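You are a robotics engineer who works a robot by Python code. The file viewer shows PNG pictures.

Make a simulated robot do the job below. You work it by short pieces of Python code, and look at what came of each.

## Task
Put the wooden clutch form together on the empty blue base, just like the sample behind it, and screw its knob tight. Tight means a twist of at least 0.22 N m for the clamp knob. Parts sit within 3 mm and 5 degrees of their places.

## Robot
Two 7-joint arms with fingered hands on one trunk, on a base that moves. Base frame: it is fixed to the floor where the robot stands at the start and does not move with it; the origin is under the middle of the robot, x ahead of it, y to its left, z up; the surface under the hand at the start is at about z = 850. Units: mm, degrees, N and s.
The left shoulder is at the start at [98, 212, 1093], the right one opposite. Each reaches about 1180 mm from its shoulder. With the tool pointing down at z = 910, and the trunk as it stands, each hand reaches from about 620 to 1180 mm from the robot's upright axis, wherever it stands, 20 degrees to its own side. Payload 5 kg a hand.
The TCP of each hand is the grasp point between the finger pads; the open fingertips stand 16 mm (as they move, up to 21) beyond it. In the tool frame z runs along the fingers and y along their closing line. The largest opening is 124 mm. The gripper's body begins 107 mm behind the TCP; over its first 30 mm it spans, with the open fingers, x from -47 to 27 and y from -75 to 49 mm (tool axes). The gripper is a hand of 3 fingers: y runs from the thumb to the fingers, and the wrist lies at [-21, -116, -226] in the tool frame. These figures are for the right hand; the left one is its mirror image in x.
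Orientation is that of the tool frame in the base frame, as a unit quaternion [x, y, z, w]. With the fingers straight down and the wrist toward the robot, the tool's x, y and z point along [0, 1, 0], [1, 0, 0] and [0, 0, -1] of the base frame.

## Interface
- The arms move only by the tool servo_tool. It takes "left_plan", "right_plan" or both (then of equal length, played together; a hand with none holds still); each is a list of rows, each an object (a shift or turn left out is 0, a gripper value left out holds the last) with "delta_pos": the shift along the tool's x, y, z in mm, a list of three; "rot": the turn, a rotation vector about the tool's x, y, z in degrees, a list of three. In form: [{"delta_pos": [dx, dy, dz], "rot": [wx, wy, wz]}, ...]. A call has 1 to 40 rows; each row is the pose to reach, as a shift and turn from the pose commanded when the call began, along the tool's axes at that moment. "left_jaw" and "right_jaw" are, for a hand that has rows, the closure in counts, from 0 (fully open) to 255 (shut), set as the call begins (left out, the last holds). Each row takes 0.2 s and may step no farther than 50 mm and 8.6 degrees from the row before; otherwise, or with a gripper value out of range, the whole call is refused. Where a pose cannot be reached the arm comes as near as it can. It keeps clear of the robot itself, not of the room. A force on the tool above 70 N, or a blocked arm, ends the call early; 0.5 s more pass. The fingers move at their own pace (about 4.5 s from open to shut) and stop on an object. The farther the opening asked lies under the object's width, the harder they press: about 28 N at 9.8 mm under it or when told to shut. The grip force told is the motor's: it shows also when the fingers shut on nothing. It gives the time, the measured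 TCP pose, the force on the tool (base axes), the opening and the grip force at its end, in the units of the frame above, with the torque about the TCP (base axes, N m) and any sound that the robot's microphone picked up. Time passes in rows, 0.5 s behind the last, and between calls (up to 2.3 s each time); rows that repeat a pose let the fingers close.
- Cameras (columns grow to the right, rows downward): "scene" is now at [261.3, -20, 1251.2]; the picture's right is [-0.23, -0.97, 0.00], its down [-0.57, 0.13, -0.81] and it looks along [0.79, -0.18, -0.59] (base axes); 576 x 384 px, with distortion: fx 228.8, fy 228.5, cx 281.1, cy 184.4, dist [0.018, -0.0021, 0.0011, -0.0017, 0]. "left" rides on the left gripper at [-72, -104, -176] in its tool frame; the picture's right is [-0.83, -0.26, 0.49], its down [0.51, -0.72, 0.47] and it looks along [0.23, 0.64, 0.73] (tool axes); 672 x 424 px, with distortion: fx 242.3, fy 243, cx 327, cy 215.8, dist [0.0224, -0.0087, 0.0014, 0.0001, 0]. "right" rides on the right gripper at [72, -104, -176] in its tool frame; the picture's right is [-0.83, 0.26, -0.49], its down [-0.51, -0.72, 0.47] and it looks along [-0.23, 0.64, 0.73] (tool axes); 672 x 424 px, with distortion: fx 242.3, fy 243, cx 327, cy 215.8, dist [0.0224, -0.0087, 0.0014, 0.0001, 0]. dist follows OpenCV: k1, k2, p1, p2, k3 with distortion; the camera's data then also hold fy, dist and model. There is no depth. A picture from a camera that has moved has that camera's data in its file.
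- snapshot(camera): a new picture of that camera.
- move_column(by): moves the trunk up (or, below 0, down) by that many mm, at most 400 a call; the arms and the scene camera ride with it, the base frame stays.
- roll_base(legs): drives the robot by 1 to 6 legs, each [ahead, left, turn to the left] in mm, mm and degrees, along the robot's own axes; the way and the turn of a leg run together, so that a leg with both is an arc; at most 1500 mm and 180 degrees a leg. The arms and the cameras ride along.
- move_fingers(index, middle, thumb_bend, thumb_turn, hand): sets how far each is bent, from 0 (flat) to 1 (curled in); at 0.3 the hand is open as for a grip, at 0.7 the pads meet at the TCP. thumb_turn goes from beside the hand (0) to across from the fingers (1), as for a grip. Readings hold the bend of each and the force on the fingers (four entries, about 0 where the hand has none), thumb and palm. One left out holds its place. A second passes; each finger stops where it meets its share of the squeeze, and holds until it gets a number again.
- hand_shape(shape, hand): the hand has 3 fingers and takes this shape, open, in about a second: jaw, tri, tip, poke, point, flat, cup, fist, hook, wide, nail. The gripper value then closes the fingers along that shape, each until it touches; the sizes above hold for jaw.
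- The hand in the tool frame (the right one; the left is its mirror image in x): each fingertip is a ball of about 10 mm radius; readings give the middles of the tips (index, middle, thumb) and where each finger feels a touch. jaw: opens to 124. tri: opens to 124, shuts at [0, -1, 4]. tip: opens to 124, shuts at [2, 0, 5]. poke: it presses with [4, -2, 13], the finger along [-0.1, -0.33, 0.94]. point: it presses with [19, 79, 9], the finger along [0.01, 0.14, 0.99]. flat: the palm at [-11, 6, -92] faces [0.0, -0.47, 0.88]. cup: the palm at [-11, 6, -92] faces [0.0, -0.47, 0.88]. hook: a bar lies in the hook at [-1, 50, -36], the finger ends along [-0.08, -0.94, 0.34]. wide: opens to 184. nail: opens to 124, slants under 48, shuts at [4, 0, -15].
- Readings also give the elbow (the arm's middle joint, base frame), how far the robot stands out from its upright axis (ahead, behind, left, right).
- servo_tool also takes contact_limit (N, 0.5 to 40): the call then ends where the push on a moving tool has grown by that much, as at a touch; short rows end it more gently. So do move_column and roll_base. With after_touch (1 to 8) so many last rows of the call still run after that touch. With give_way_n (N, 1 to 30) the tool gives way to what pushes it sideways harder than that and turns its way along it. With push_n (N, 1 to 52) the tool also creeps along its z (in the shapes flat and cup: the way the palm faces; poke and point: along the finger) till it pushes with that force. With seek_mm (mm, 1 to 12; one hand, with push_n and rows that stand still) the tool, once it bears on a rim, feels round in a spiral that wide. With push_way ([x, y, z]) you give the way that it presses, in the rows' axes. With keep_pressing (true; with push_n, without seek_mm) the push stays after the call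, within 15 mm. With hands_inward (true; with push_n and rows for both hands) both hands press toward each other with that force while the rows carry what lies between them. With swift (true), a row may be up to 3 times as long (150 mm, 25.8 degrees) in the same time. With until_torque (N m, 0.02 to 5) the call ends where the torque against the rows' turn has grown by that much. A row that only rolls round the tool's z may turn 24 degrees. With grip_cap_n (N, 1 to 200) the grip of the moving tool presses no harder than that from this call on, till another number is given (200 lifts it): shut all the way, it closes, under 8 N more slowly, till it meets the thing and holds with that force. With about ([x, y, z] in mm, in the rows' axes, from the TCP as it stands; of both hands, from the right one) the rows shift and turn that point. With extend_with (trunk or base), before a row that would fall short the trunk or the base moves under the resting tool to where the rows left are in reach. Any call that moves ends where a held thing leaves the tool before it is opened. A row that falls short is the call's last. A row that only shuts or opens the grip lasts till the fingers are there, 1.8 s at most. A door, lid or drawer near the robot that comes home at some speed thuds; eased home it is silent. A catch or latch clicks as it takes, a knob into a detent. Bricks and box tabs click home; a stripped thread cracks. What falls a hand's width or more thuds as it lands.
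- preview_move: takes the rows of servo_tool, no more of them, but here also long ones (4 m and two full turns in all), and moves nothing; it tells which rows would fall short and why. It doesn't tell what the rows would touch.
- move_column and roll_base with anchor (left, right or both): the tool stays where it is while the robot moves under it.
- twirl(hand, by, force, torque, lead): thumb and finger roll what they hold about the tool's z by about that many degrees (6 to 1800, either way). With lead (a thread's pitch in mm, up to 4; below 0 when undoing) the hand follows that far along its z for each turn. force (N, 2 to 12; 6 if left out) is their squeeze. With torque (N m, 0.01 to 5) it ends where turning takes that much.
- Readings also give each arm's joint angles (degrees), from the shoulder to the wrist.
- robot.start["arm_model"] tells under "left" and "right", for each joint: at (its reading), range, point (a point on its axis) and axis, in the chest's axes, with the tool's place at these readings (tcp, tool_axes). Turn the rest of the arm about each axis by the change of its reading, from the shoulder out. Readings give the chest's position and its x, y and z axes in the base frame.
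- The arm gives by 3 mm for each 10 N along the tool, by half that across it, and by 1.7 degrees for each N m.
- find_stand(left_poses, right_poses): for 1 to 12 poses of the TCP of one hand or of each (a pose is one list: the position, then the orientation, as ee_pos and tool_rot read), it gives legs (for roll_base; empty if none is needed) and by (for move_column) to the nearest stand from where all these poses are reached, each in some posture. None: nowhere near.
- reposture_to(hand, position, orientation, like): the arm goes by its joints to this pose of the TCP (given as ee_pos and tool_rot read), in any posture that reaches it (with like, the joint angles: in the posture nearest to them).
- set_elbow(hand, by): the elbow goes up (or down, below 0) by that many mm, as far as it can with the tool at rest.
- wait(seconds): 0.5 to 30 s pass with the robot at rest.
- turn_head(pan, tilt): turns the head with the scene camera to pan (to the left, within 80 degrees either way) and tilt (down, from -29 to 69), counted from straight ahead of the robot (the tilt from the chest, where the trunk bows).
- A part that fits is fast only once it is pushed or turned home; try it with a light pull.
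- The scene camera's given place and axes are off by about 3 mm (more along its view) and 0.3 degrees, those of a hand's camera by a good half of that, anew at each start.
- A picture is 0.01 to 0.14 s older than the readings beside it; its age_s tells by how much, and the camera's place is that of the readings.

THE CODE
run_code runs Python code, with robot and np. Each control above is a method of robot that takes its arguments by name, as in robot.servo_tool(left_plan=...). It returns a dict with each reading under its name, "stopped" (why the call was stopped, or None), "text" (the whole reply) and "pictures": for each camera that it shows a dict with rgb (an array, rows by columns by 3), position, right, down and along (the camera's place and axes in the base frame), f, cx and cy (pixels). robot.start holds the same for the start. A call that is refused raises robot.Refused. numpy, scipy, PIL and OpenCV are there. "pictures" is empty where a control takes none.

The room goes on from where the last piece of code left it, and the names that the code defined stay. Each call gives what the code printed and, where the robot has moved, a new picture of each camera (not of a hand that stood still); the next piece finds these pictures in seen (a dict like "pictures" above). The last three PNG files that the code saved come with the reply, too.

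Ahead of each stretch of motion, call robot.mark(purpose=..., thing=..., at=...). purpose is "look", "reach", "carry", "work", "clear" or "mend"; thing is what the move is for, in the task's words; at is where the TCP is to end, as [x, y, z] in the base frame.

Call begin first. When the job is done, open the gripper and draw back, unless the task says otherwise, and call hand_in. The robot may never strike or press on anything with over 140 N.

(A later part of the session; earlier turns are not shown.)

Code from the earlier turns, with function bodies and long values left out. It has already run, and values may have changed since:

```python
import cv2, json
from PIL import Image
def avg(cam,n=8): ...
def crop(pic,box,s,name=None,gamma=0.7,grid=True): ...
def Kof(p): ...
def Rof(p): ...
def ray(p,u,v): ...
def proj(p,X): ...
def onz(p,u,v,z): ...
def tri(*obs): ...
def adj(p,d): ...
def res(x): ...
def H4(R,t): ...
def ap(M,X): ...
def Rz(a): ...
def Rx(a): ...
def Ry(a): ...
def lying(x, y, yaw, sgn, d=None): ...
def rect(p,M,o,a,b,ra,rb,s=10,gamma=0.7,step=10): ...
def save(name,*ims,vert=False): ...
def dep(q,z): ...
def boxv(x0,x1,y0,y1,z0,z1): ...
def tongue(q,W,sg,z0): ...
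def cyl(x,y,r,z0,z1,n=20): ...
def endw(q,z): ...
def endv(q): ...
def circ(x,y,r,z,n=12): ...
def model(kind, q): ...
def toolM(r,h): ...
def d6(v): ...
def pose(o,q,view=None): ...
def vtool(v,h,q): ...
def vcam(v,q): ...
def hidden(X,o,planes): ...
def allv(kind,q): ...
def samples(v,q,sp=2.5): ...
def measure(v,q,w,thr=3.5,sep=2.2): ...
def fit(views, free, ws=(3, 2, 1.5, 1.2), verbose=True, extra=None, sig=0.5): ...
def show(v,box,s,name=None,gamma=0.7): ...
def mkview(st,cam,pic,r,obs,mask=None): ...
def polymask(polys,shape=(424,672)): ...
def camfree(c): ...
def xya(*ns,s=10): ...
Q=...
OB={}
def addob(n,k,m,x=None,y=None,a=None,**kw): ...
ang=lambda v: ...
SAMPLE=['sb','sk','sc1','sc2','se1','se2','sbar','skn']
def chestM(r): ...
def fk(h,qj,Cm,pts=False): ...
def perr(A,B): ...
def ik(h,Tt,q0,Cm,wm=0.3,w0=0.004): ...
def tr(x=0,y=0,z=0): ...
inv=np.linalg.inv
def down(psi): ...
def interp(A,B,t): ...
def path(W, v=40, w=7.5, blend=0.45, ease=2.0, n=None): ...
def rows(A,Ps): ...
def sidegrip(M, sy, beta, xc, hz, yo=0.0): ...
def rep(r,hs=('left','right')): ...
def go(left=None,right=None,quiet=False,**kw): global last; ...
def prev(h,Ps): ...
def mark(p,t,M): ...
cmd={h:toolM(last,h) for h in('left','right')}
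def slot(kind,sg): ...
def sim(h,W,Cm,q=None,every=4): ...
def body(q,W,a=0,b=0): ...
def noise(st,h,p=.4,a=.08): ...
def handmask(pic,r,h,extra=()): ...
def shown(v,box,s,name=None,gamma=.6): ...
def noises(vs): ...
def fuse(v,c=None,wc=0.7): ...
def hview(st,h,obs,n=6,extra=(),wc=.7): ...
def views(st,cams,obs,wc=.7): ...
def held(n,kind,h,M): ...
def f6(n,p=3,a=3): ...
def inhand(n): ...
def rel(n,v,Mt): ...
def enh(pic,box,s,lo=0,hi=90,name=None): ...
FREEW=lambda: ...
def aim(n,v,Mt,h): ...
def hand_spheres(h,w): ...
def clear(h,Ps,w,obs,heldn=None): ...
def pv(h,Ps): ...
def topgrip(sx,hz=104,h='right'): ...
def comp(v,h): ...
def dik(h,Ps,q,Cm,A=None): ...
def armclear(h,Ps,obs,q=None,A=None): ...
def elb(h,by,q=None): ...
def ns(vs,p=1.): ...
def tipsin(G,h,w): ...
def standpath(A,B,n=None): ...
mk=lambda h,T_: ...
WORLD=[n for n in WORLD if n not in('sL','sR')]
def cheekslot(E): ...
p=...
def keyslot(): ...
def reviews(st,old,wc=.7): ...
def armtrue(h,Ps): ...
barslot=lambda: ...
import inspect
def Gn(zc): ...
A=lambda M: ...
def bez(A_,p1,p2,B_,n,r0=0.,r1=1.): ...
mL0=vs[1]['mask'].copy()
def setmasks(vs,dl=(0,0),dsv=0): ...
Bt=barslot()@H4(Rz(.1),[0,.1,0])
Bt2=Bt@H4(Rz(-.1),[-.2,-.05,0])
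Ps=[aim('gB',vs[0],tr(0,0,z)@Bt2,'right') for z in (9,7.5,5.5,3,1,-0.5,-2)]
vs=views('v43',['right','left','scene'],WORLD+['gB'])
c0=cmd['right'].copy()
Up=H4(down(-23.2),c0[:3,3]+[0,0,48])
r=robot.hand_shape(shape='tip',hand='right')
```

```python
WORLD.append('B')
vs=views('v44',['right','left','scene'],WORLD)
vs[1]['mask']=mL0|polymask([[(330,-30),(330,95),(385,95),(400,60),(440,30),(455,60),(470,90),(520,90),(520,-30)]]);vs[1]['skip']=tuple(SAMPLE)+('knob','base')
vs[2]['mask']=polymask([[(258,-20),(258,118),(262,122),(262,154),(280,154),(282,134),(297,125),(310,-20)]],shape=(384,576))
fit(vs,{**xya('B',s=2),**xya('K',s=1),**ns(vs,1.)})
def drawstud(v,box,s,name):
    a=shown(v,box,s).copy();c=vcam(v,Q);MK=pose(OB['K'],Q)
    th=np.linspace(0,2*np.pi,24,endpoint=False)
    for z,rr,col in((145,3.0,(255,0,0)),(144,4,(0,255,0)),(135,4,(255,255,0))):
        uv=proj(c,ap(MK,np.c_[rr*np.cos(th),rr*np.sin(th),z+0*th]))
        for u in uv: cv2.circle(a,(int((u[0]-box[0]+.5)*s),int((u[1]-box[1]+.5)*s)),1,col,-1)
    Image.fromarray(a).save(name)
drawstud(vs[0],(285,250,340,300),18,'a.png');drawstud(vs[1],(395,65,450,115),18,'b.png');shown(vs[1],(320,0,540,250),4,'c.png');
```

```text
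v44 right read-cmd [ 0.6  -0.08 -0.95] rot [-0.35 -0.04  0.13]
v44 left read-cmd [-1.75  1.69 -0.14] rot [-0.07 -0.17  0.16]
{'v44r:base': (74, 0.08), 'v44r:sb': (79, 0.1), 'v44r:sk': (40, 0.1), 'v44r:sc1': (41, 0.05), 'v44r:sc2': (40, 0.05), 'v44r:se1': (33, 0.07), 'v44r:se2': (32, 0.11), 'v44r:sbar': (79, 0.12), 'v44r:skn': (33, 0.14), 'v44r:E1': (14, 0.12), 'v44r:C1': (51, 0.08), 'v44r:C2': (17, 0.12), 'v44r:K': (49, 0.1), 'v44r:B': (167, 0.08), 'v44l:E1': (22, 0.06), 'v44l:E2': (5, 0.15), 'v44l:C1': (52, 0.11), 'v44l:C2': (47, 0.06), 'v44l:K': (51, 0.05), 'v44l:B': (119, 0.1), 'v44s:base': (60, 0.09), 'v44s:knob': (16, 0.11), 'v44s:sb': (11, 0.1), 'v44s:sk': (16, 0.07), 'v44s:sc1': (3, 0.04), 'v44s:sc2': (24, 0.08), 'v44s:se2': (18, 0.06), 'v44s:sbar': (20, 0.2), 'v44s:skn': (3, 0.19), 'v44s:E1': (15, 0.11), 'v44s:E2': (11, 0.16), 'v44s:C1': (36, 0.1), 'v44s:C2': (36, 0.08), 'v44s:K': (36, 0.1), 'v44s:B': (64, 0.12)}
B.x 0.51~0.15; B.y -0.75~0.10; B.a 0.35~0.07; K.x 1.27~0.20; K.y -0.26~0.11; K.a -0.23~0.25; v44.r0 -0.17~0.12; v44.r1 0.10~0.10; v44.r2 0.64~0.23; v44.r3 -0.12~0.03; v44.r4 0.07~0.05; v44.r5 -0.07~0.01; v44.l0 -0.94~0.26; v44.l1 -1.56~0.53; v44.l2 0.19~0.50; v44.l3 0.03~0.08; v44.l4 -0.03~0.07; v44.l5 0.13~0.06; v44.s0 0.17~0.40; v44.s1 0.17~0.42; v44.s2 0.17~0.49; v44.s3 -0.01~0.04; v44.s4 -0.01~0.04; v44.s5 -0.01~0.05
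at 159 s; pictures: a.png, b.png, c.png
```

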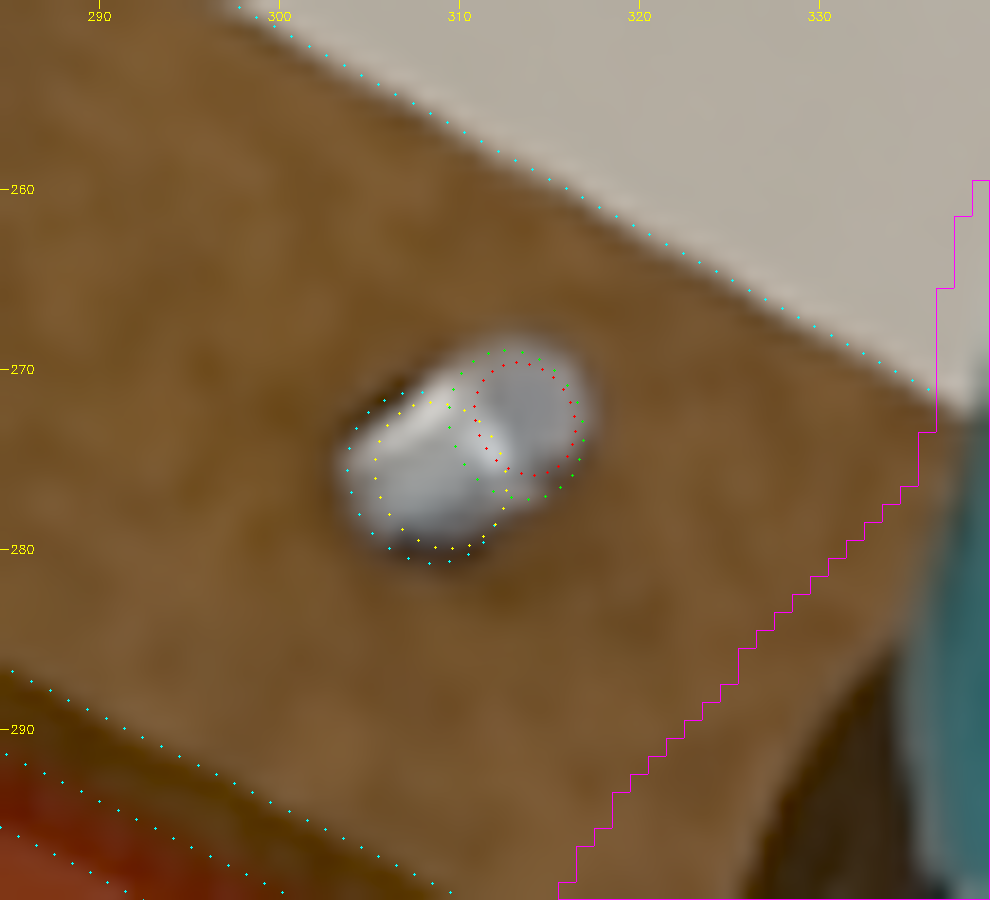

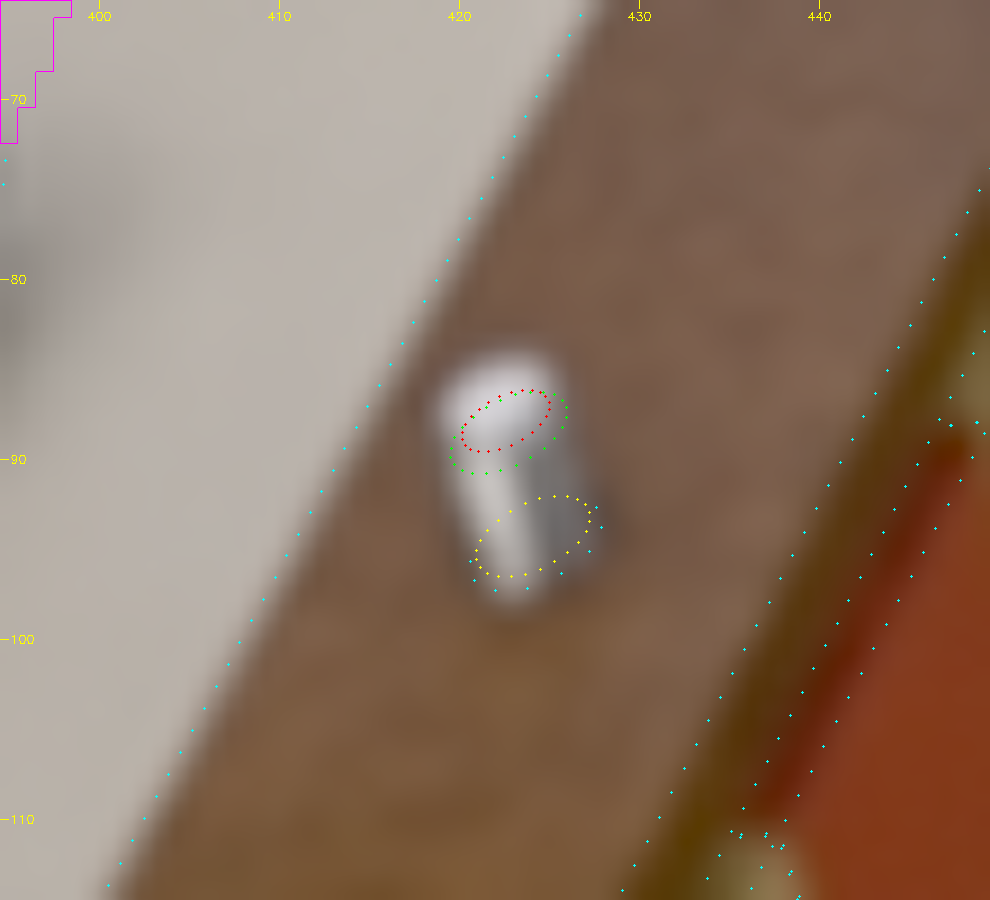

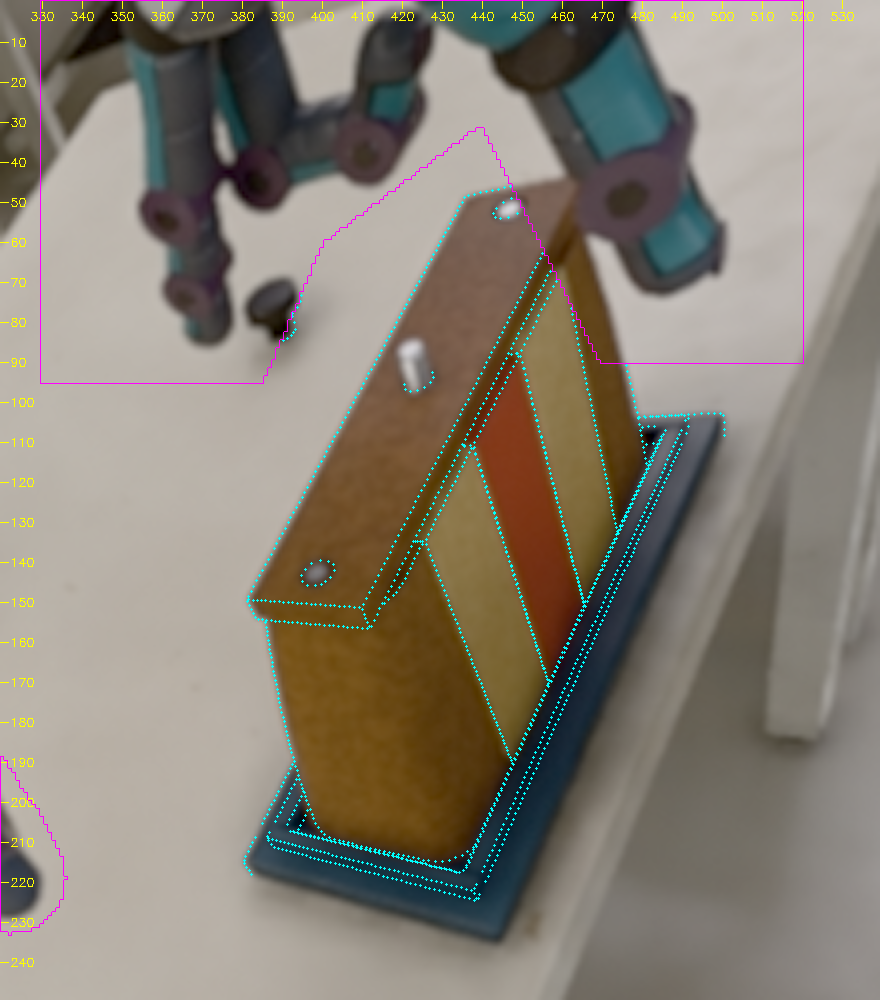

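```python
Q['K.x'],Q['K.y']=0.95,-0.38
pc=np.array([1.6,-0.8,4.3])
def Gk(zc): return H4(down(-23.2),[Q['knob.x'],Q['knob.y'],850+zc])@tr(-pc[0],-pc[1],-pc[2])
Hh=Gk(48)
Ps=bez(cmd['right'],[790,-250,1050],[850,-415,1020],Hh,14)
print(np.array([p[:3,3] for p in Ps]).round(0).tolist())
clear('right',Ps,80,WORLD);pv('right',Ps)
mark('reach','clamp knob',Gk(21.5))
r=go(right=Ps,right_jaw=135)
vs=views('v45',['right','scene'],WORLD)
a=shown(vs[0],(260,190,400,350),7,'a.png')
a=shown(vs[1],(320,110,400,190),10,'b.png')
```

```text
[[750.0, -130.0, 1036.0], [756.0, -146.0, 1037.0], [764.0, -171.0, 1038.0], [775.0, -204.0, 1038.0], [786.0, -236.0, 1036.0], [798.0, -268.0, 1031.0], [809.0, -300.0, 1024.0], [820.0, -331.0, 1013.0], [831.0, -360.0, 998.0], [840.0, -386.0, 978.0], [848.0, -407.0, 951.0], [852.0, -416.0, 928.0], [853.0, -420.0, 911.0], [854.0, -420.0, 902.0]]
right 14 {'knob': (22.8, 'row', 13, 's', 16), 'E2': (23.8, 'row', 4, 's', 16), 'C1': (29.1, 'row', 0, 's', 0), 'C2': (29.1, 'row', 0, 's', 0), 'K': (27.1, 'row', 2, 's', 16), 'B': (18.9, 'row', 5, 's', 16), 'table': 37.3}
every row is in reach
t 164.5 stopped None {}
right [854.7, -421.1, 901.1] err [ 0.91 -0.88 -1.2  -0.35 -0.09  0.2 ] F [0.3, -0.1, 0.7] M [0.01, 0.0, 0.0] w 59.3 g 0.1 
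  ff [0.0, 0.0, 0.0, 0.0, 0.0, 0.0] tips [[-0.9, 39.3, 5.0], [-13.2, -3.8, -56.9], [0.5, -39.4, 2.5]] 
  q [130.8, 61.6, -92.9, 96.2, 59.9, -72.3, 62.3] elb [356.8, -614.9, 1114.7]
   {"right joints allow a turn about the tool's z of": [140.0, -190.0]}
v45 right read-cmd [ 1.53 -0.09 -1.25] rot [-0.38 -0.07  0.16]
at 164 s; pictures: scene, right, a.png, b.png
```

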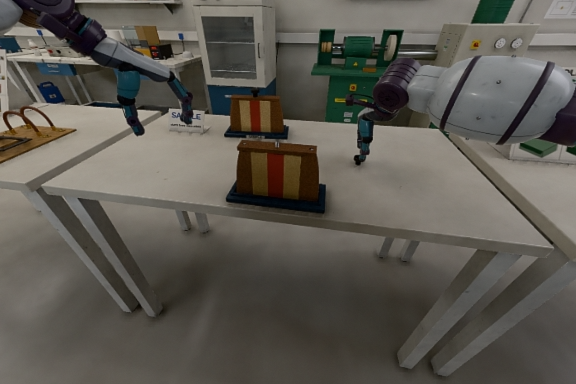

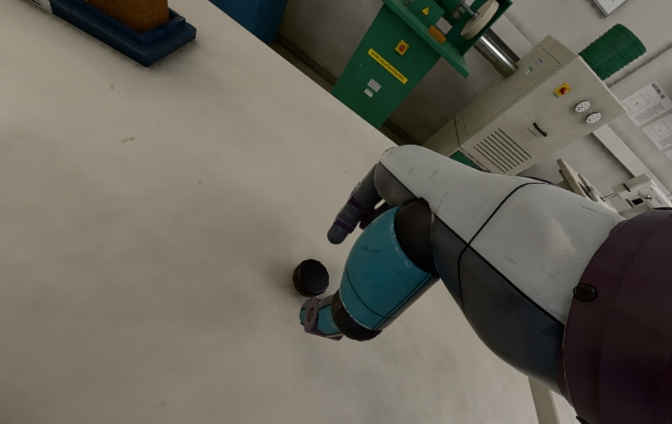

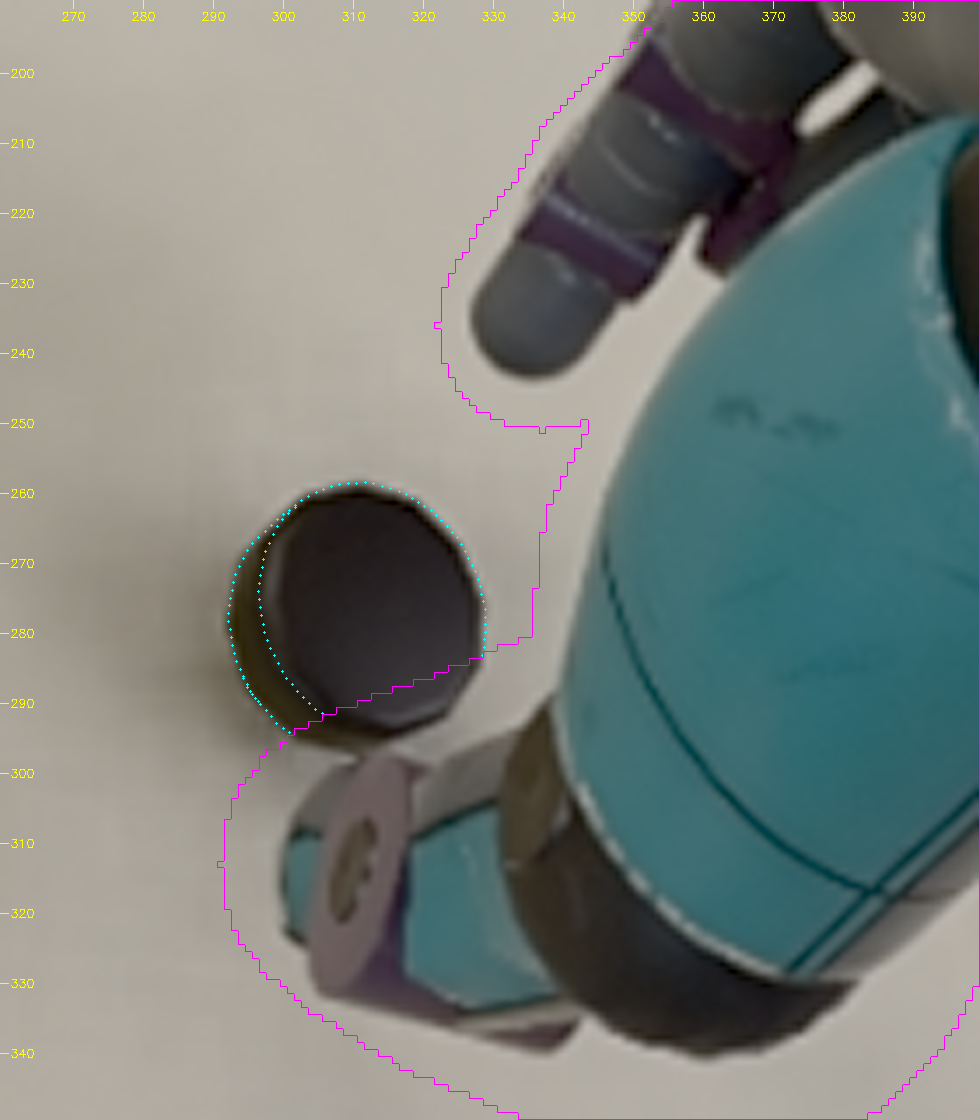

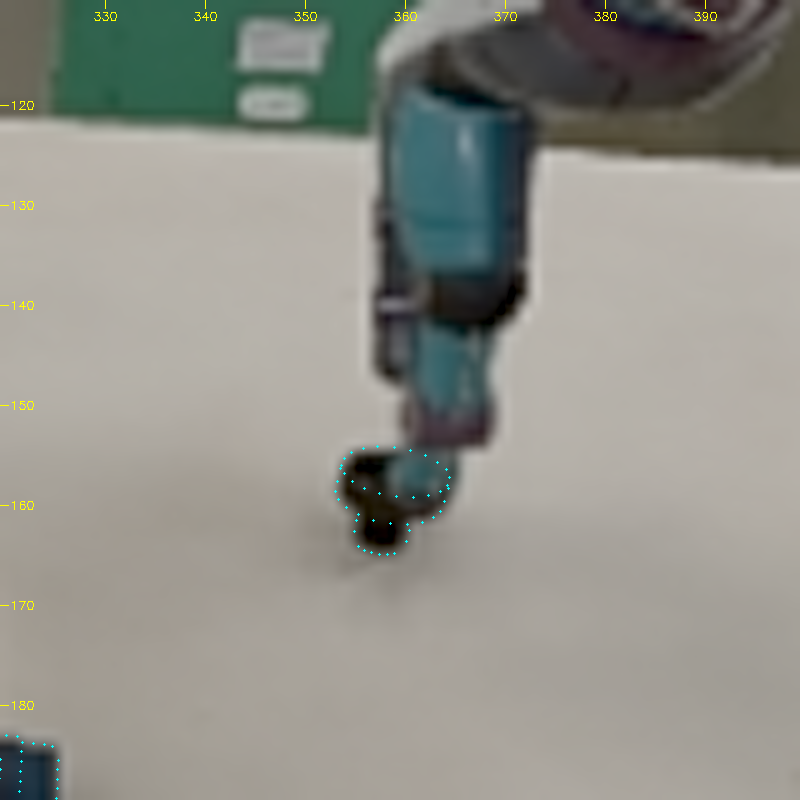

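```python
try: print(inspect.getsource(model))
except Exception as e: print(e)
m=model('knob',Q);print(type(m),len(m))
for x in m:
    print(type(x),len(x),[ (np.shape(y) if not isinstance(y,(tuple,dict)) else [np.shape(z) for z in y]) for y in x][:12])
m=model('bar',Q)
for x in m:
    print(type(x),len(x),[ (np.shape(y) if not isinstance(y,(tuple,dict)) else [np.shape(z) for z in y]) for y in x][:12])
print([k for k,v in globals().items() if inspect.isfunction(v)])
p=avg('right',16)
im=p['rgb'][250:305,283:338].astype(np.float32)
im=np.clip(im/45,0,1)**.8*255
Image.fromarray(cv2.resize(im,None,fx=18,fy=18,interpolation=cv2.INTER_CUBIC).clip(0,255).astype(np.uint8)).save('a.png')
```

```text
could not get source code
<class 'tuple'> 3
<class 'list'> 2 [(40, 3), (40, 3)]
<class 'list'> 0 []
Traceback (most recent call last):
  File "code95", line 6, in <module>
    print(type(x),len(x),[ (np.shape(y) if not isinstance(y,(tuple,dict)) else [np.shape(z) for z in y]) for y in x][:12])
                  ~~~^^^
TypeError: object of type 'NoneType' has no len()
at 164 s; pictures: none, as the robot has not moved
```

```python
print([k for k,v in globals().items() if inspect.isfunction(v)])
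p=avg('right',16)
im=p['rgb'][250:305,283:338].astype(np.float32)
im=np.clip(im/45,0,1)**.8*255
Image.fromarray(cv2.resize(im,None,fx=18,fy=18,interpolation=cv2.INTER_CUBIC).clip(0,255).astype(np.uint8)).save('a.png')
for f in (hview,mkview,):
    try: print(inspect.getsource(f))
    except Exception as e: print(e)
```

```text
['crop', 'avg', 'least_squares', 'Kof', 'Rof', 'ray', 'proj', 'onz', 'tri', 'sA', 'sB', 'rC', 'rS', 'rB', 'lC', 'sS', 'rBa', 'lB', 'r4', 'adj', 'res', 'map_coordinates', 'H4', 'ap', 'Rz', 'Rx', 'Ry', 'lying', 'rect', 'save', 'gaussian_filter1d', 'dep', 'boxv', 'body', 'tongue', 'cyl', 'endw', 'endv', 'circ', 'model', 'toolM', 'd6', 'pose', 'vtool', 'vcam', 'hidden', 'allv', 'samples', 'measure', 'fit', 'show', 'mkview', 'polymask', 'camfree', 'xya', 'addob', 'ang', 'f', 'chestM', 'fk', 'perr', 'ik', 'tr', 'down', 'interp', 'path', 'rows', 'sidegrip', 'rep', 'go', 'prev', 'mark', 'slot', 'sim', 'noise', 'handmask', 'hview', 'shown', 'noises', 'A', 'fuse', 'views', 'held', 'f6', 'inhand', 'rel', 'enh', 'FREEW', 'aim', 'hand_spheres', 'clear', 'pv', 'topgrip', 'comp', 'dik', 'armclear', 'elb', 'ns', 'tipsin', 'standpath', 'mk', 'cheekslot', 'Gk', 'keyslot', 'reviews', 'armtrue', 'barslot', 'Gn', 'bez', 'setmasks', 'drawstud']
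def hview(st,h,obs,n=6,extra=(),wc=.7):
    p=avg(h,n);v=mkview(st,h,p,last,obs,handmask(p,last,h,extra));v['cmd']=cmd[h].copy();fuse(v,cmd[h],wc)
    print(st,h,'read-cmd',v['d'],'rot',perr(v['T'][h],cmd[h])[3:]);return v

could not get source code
at 164 s; pictures: a.png
```

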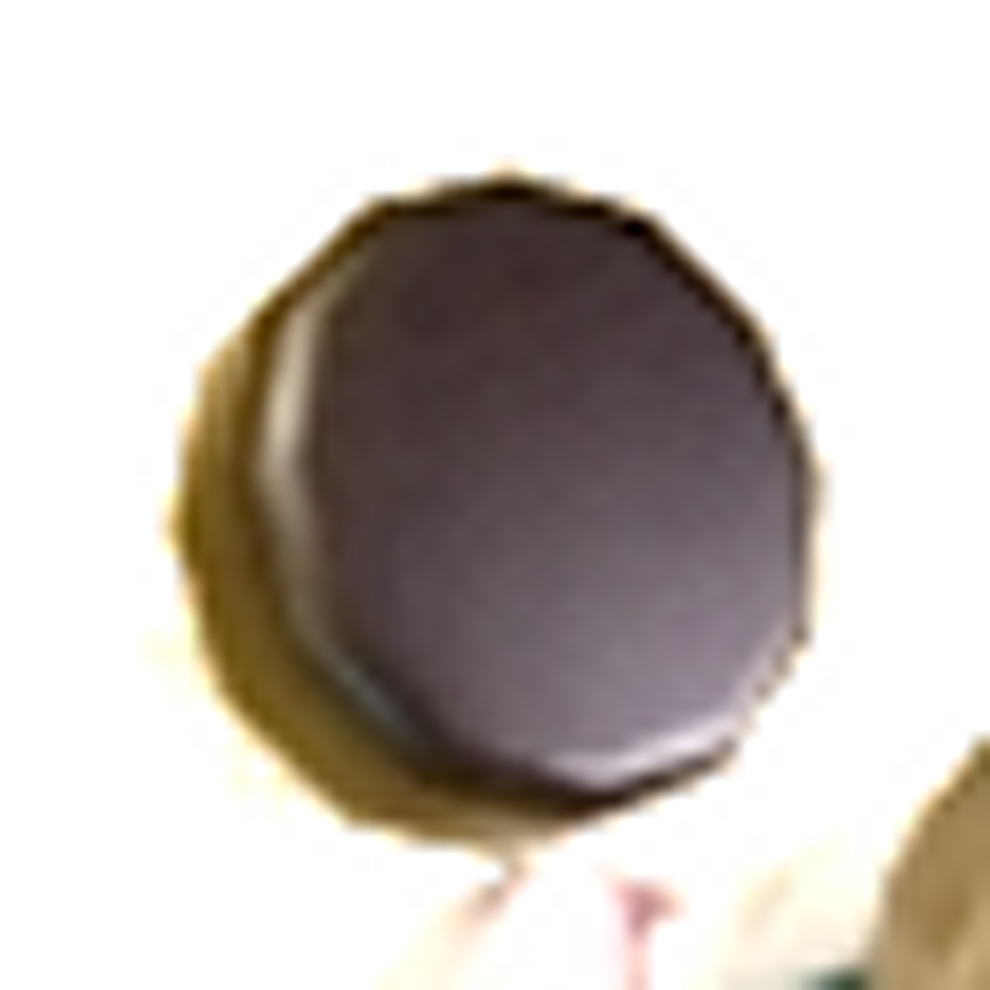

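```python
c=vcam(vs[0],Q)
vx=np.array([(378,200),(508,174),(645,212),(765,325),(823,480),(810,635),(735,758),(597,812)])/18+[283-.5,250-.5]
X=np.array([onz(c,*u,876) for u in vx])[:,:2]-[Q['knob.x'],Q['knob.y']]
an=np.degrees(np.arctan2(X[:,1],X[:,0]));print(an.round(1),np.linalg.norm(X,axis=1).round(1))
a0=np.degrees(np.angle(np.exp(1j*np.radians(an*12)).mean()))/12;print(a0)
if 'model0' not in globals(): model0=model
def model(k,q):
    m=model0(k,q)
    if k!='knob': return m
    th=np.radians(np.arange(12)*30.)
    ring=lambda r_,z:np.c_[r_*np.cos(th),r_*np.sin(th),z+0*th]
    return ([m[0][0],np.vstack([ring(q['kR'],q['kz0']),ring(q['kR'],q['kz1'])])],m[1],m[2])
print(model0('knob',Q)[0][0].max(0))
Q.update(kR=17.5,kz0=17.5,kz1=26.2);Q['knob.a']=a0
mk_=polymask([[(297,302),(297,345),(380,350),(440,300),(672,424),(672,140),(375,140),(324,230),(328,247),(342,250),(336,290),(328,296),(316,297),(308,298.5)]])
vs[0]['mask']=mk_;vs[0]['skip']=('skn',)
vs[1]['mask']=polymask([[(356,100),(357,159),(366,161),(380,100)]],shape=(384,576));vs[1]['skip']=('skn',)
fit(vs,{**xya('knob',s=2),'kR':(17.5,1),'kz0':(17.5,1),**ns(vs,.7)})
T=vtool(vs[0],'right',Q);print((inv(T)@pose(OB['knob'],Q)).round(2))
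a=shown(vs[0],(280,240,345,305),14,'a.png')
# index ball from the picture
o,d=ray(c,335.8,234.8);o=ap(inv(vtool(vs[0],'right',Q)),o[None])[0];d=T[:3,:3].T@d;print('index',(o+d*(4.8-o[2])/d[2]).round(1))
```

```text
[  32.1    4.1  -24.9  -55.9  -85.8 -115.  -143.4 -173.4] [17.2 16.9 17.2 17.4 17.3 17.2 17.4 17.1]
4.720996153506198
[ 8.54  8.54 17.07]
{'v45r:knob': (60, 0.09), 'v45r:sb': (74, 0.2), 'v45r:se1': (2, 0.84), 'v45s:base': (48, 0.11), 'v45s:knob': (10, 0.05), 'v45s:sb': (18, 0.07), 'v45s:sk': (24, 0.05), 'v45s:sc1': (25, 0.03), 'v45s:sc2': (24, 0.09), 'v45s:se1': (20, 0.13), 'v45s:se2': (18, 0.12), 'v45s:sbar': (38, 0.13), 'v45s:E1': (15, 0.16), 'v45s:E2': (10, 0.13), 'v45s:C1': (19, 0.15), 'v45s:C2': (36, 0.09), 'v45s:K': (36, 0.17), 'v45s:B': (81, 0.11)}
knob.x 853.72~0.51; knob.y -418.61~0.53; knob.a 4.91~1.33; kR 17.95~0.12; kz0 17.34~0.55; v45.r0 -0.17~0.44; v45.r1 0.10~0.53; v45.r2 -0.11~0.49; v45.r3 -0.02~0.09; v45.r4 0.01~0.08; v45.r5 0.00~0.07; v45.s0 0.09~0.40; v45.s1 0.34~0.38; v45.s2 0.18~0.49; v45.s3 0.02~0.03; v45.s4 -0.01~0.04; v45.s5 -0.00~0.05
[[ 0.47  0.88 -0.01  1.75]
 [ 0.88 -0.47  0.   -1.44]
 [ 0.   -0.01 -1.   52.06]
 [ 0.    0.    0.    1.  ]]
index [ 0.1 39.2  4.8]
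at 164 s; pictures: a.png
```

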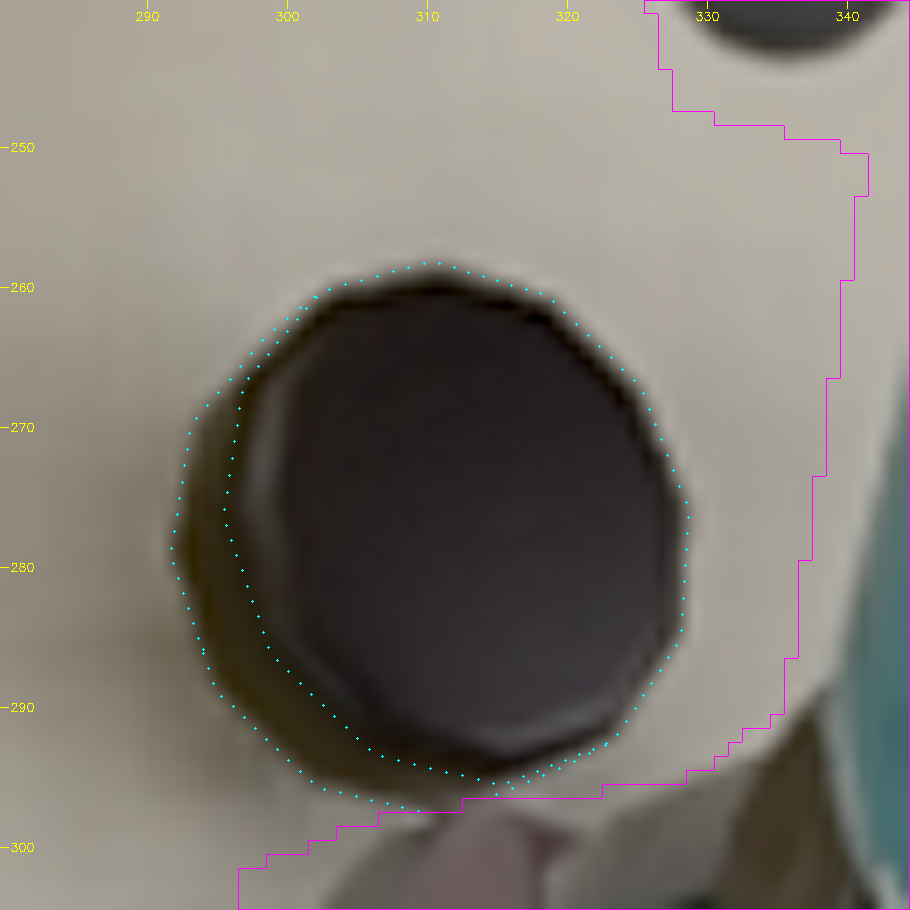

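```python
pc=np.array([1.0,-0.3,4.2])
def Gk(zc,psi=-10.1): return H4(down(psi),[Q['knob.x'],Q['knob.y'],850+zc])@tr(*-pc)
Tv=vtool(vs[0],'right',Q);G1=Gk(21.8)@inv(Tv)@vs[0]['cmd']
c0=cmd['right'].copy()
r=go(right=[interp(c0,G1,t) for t in(.2,.55,.87,1)],right_jaw=160)
vs=reviews('v46',vs)
mk2=polymask([[(300,293),(300,345),(380,350),(440,300),(672,424),(672,140),(375,140),(322,230),(324,246),(345,251),(343,275),(334,289),(320,288),(310,288)]])
vs[0]['mask']=mk2;vs[1]['skip']=('skn','knob')
fit(vs,{**ns(vs,1.)},verbose=False)
T=vtool(vs[0],'right',Q);print((inv(T)@pose(OB['knob'],Q)).round(2))
a=shown(vs[0],(275,210,375,330),9,'a.png')
```

```text
t 165.6 stopped None {}
right [853.8, -418.8, 876.7] err [ 0.48  0.74  0.43 -0.36 -0.33  0.19] F [0.4, -0.7, -0.3] M [-0.02, 0.01, 0.01] w 47.1 g 0.0 
  ff [0.0, 0.0, 0.0, 0.1, 0.0, 0.0] tips [[1.4, 32.1, 5.1], [-13.2, -3.8, -56.9], [0.0, -33.3, 3.7]] 
  q [128.0, 63.6, -92.1, 95.7, 63.9, -63.1, 48.9] elb [342.5, -625.2, 1102.7]
   {"right joints allow a turn about the tool's z of": [150.0, -180.0]}
v46 right read-cmd [ 0.09  0.03 -0.22] rot [-0.22 -0.36  0.09]
[[ 0.26  0.97  0.    0.29]
 [ 0.97 -0.26  0.    0.42]
 [ 0.    0.   -1.   26.26]
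 [ 0.    0.    0.    1.  ]]
at 166 s; pictures: scene, right, a.png
```

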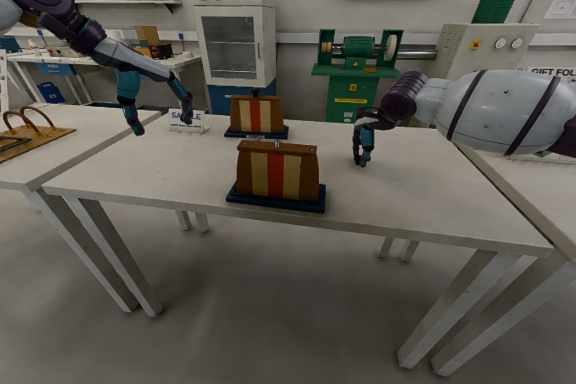

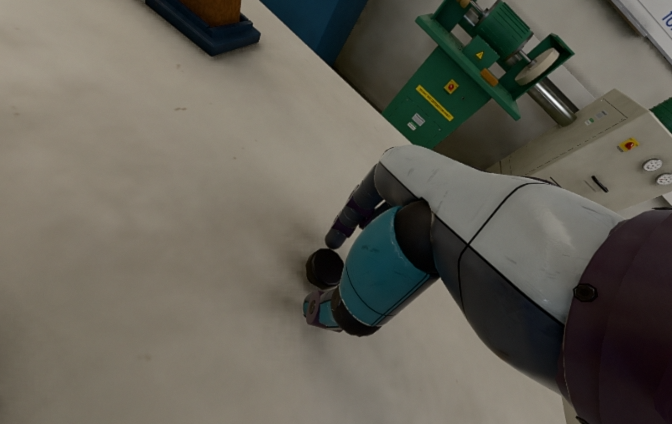

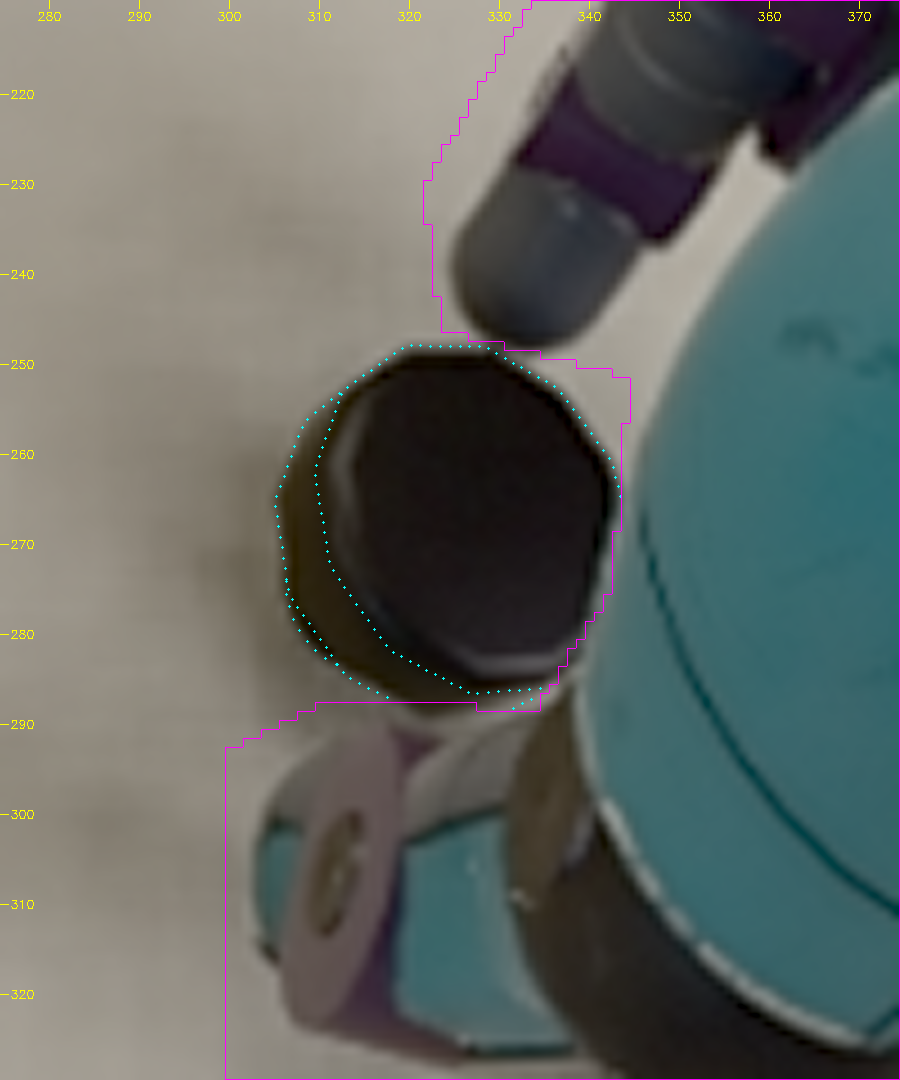

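```python
P0=cmd['right']@tr(-.3,.7,0)
r=go(right=[P0]*5,right_jaw=255,grip_cap_n=7)
held('gN','knob','right',tr(.3,-.7,0)@inv(T)@pose(OB['knob'],Q))
WORLD.remove('knob')
m1=vs[1]['mask']
vs=views('v47',['right','scene'],WORLD+['gN']);vs[0]['skip']=('skn',);vs[1]['skip']=('skn','gN')
mk3=polymask([[(300,290),(300,345),(380,350),(440,300),(672,424),(672,140),(375,140),(321,230),(321,250),(345,256),(342,275),(334,284),(320,282),(308,283)]])
vs[0]['mask']=mk3
a=shown(vs[0],(275,210,375,330),9,'a.png')
a=shown(vs[1],(330,130,390,180),14,'b.png')
```

```text
t 167.9 stopped None {}
right [855.7, -420.8, 877.2] err [ 1.75 -0.84  0.94 -0.2  -0.35  0.12] F [-0.5, -0.3, -0.5] M [-0.01, -0.03, -0.01] w 31.7 g 6.8 
  ff [5.7, 0.1, 0.1, 0.1, 5.9, 0.1] tips [[2.2, 23.9, 4.6], [-11.9, -4.0, -69.2], [0.1, -26.0, 2.0]] 
  q [128.0, 63.6, -92.1, 95.5, 64.0, -63.1, 48.7] elb [342.5, -625.2, 1102.7]
   {'left_mean force': [-0.06, -0.21, 0.2], 'right_mean force': [-0.09, 0.01, 0.09], 'right_touch': [[0.7, 17.4, 5.7], None, [1.0, -18.0, 3.2]], "right joints allow a turn about the tool's z of": [150.0, -180.0]}
v47 right read-cmd [ 1.37 -0.59  0.86] rot [-0.19 -0.35  0.05]
at 168 s; pictures: scene, right, a.png, b.png
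```

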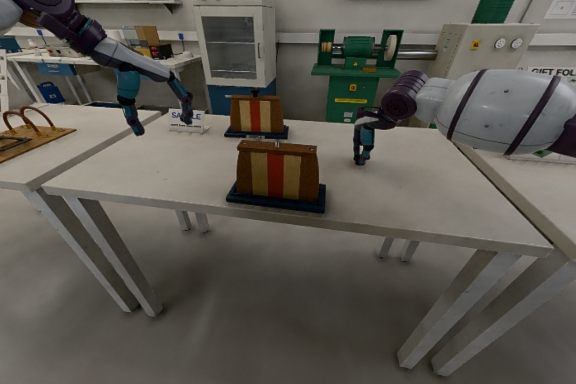

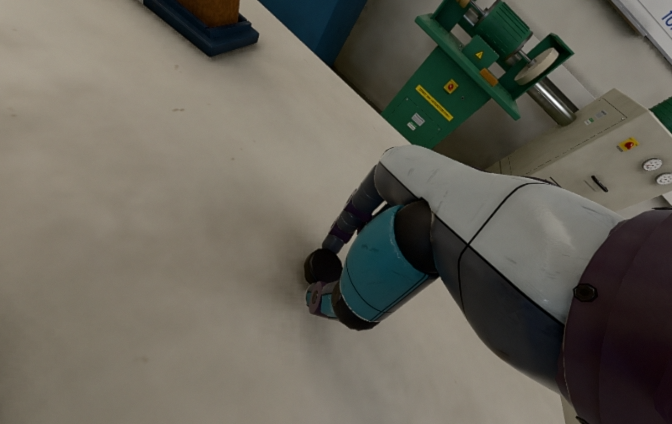

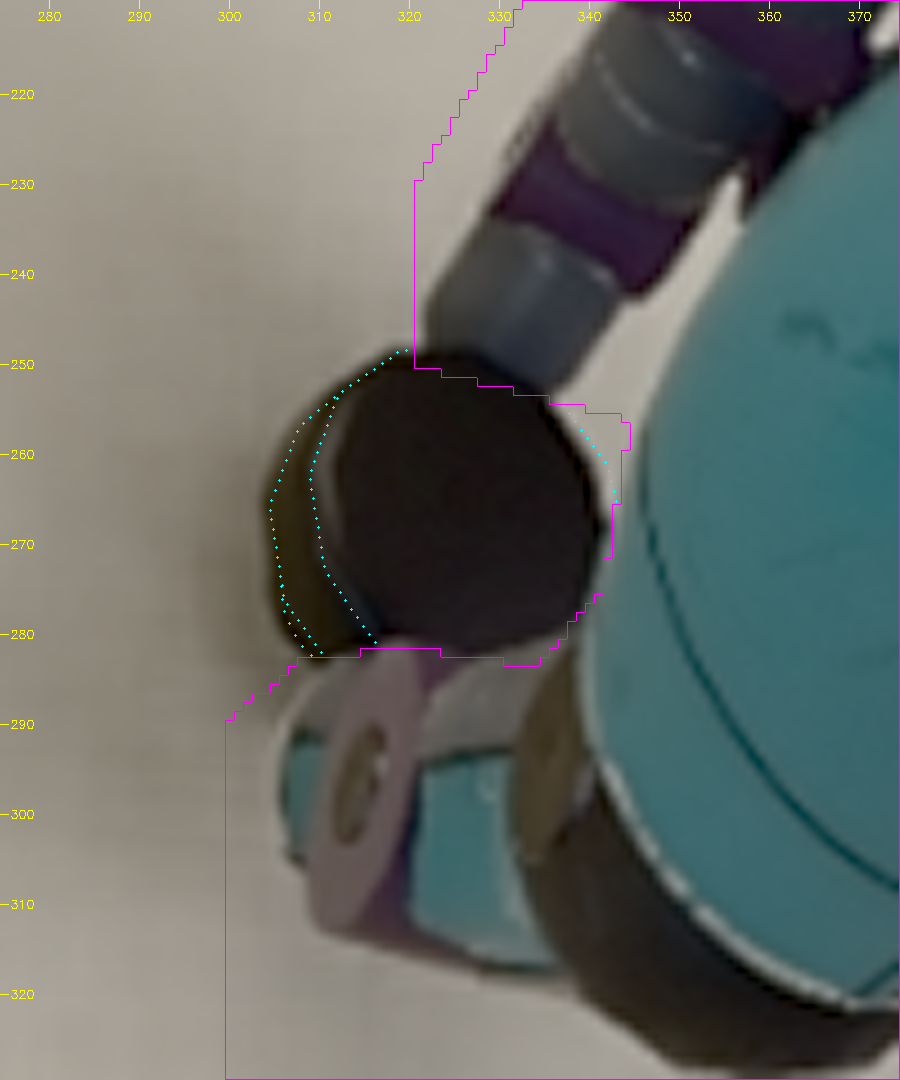

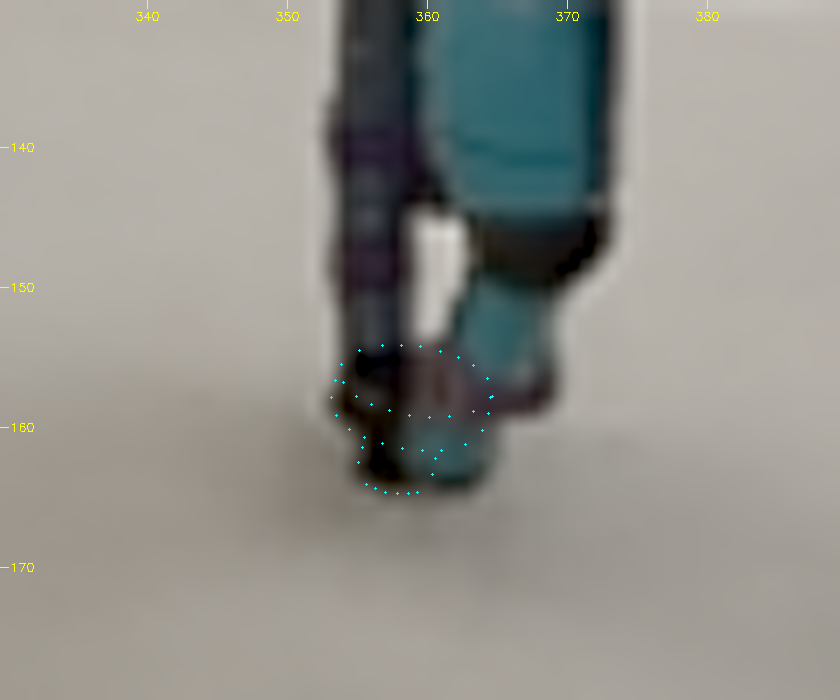

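```python
stud=lambda z=0:ap(pose(OB['K'],Q),np.array([[0,0,134.95+z]]))[0]
def Gs(z,psi=18.):
    M=H4(down(psi),stud(z));return M@tr(*-inhand('gN')[:3,3])
Hh=Gs(18)
Ps=bez(cmd['right'],[850,-415,1060],[775,-190,1110],Hh,16,.1,.95)
print(np.array([p[:3,3] for p in Ps]).round(0).tolist())
clear('right',Ps,35,WORLD,'gN');pv('right',Ps)
mark('carry','clamp knob',Gs(10))
r=go(right=Ps)
vs=views('v48',['right','left','scene'],WORLD+['gN']);vs[0]['skip']=('skn',);vs[2]['skip']=('skn',);vs[1]['skip']=tuple(SAMPLE)+('base',)
vs[0]['mask']=mk3
a=shown(vs[0],(265,210,375,330),9,'a.png')
a=shown(vs[1],(375,20,475,115),10,'b.png')
a=shown(vs[2],(245,105,310,160),15,'c.png')
```

```text
[[854.0, -420.0, 884.0], [853.0, -418.0, 901.0], [851.0, -413.0, 925.0], [847.0, -402.0, 956.0], [841.0, -385.0, 983.0], [834.0, -364.0, 1008.0], [825.0, -340.0, 1028.0], [816.0, -313.0, 1045.0], [806.0, -284.0, 1058.0], [796.0, -254.0, 1067.0], [786.0, -224.0, 1071.0], [775.0, -192.0, 1072.0], [764.0, -162.0, 1067.0], [757.0, -140.0, 1058.0], [752.0, -126.0, 1050.0], [750.0, -120.0, 1045.0]]
right 16 {'E1': (39.1, 'row', 15, 's', 0), 'E2': (40.0, 'row', 14, 's', 151), 'C1': (27.8, 'row', 15, 's', 200), 'C2': (27.8, 'row', 15, 's', 94), 'K': (7.8, 'row', 15, 's', 200), 'B': (18.0, 'row', 15, 's', 200), 'table': 2.7}
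every row is in reach
t 171.5 stopped None {}
right [749.8, -120.2, 1043.4] err [-0.02 -0.06 -1.66 -0.27 -0.37 -0.02] F [0.0, 0.5, 0.6] M [-0.02, -0.01, -0.04] w 30.6 g 6.8 
  ff [6.0, 0.0, 0.1, 0.1, 6.0, 0.0] tips [[2.2, 23.9, 4.6], [-11.9, -3.5, -69.8], [-0.5, -26.6, 3.8]] 
  q [140.6, 49.2, -86.0, 111.7, 77.6, -74.7, 47.3] elb [426.8, -552.9, 1182.5]
   {'right_touch': [[1.3, 16.5, 6.7], None, [1.1, -17.8, 4.9]], "right joints allow a turn about the tool's z of": [150.0, -200.0]}
v48 right read-cmd [ 0.01 -0.57 -0.95] rot [-0.31 -0.24 -0.06]
v48 left read-cmd [-1.41  1.83 -0.29] rot [-0.08 -0.17  0.16]
at 171 s; pictures: scene, right, a.png, b.png, c.png
```

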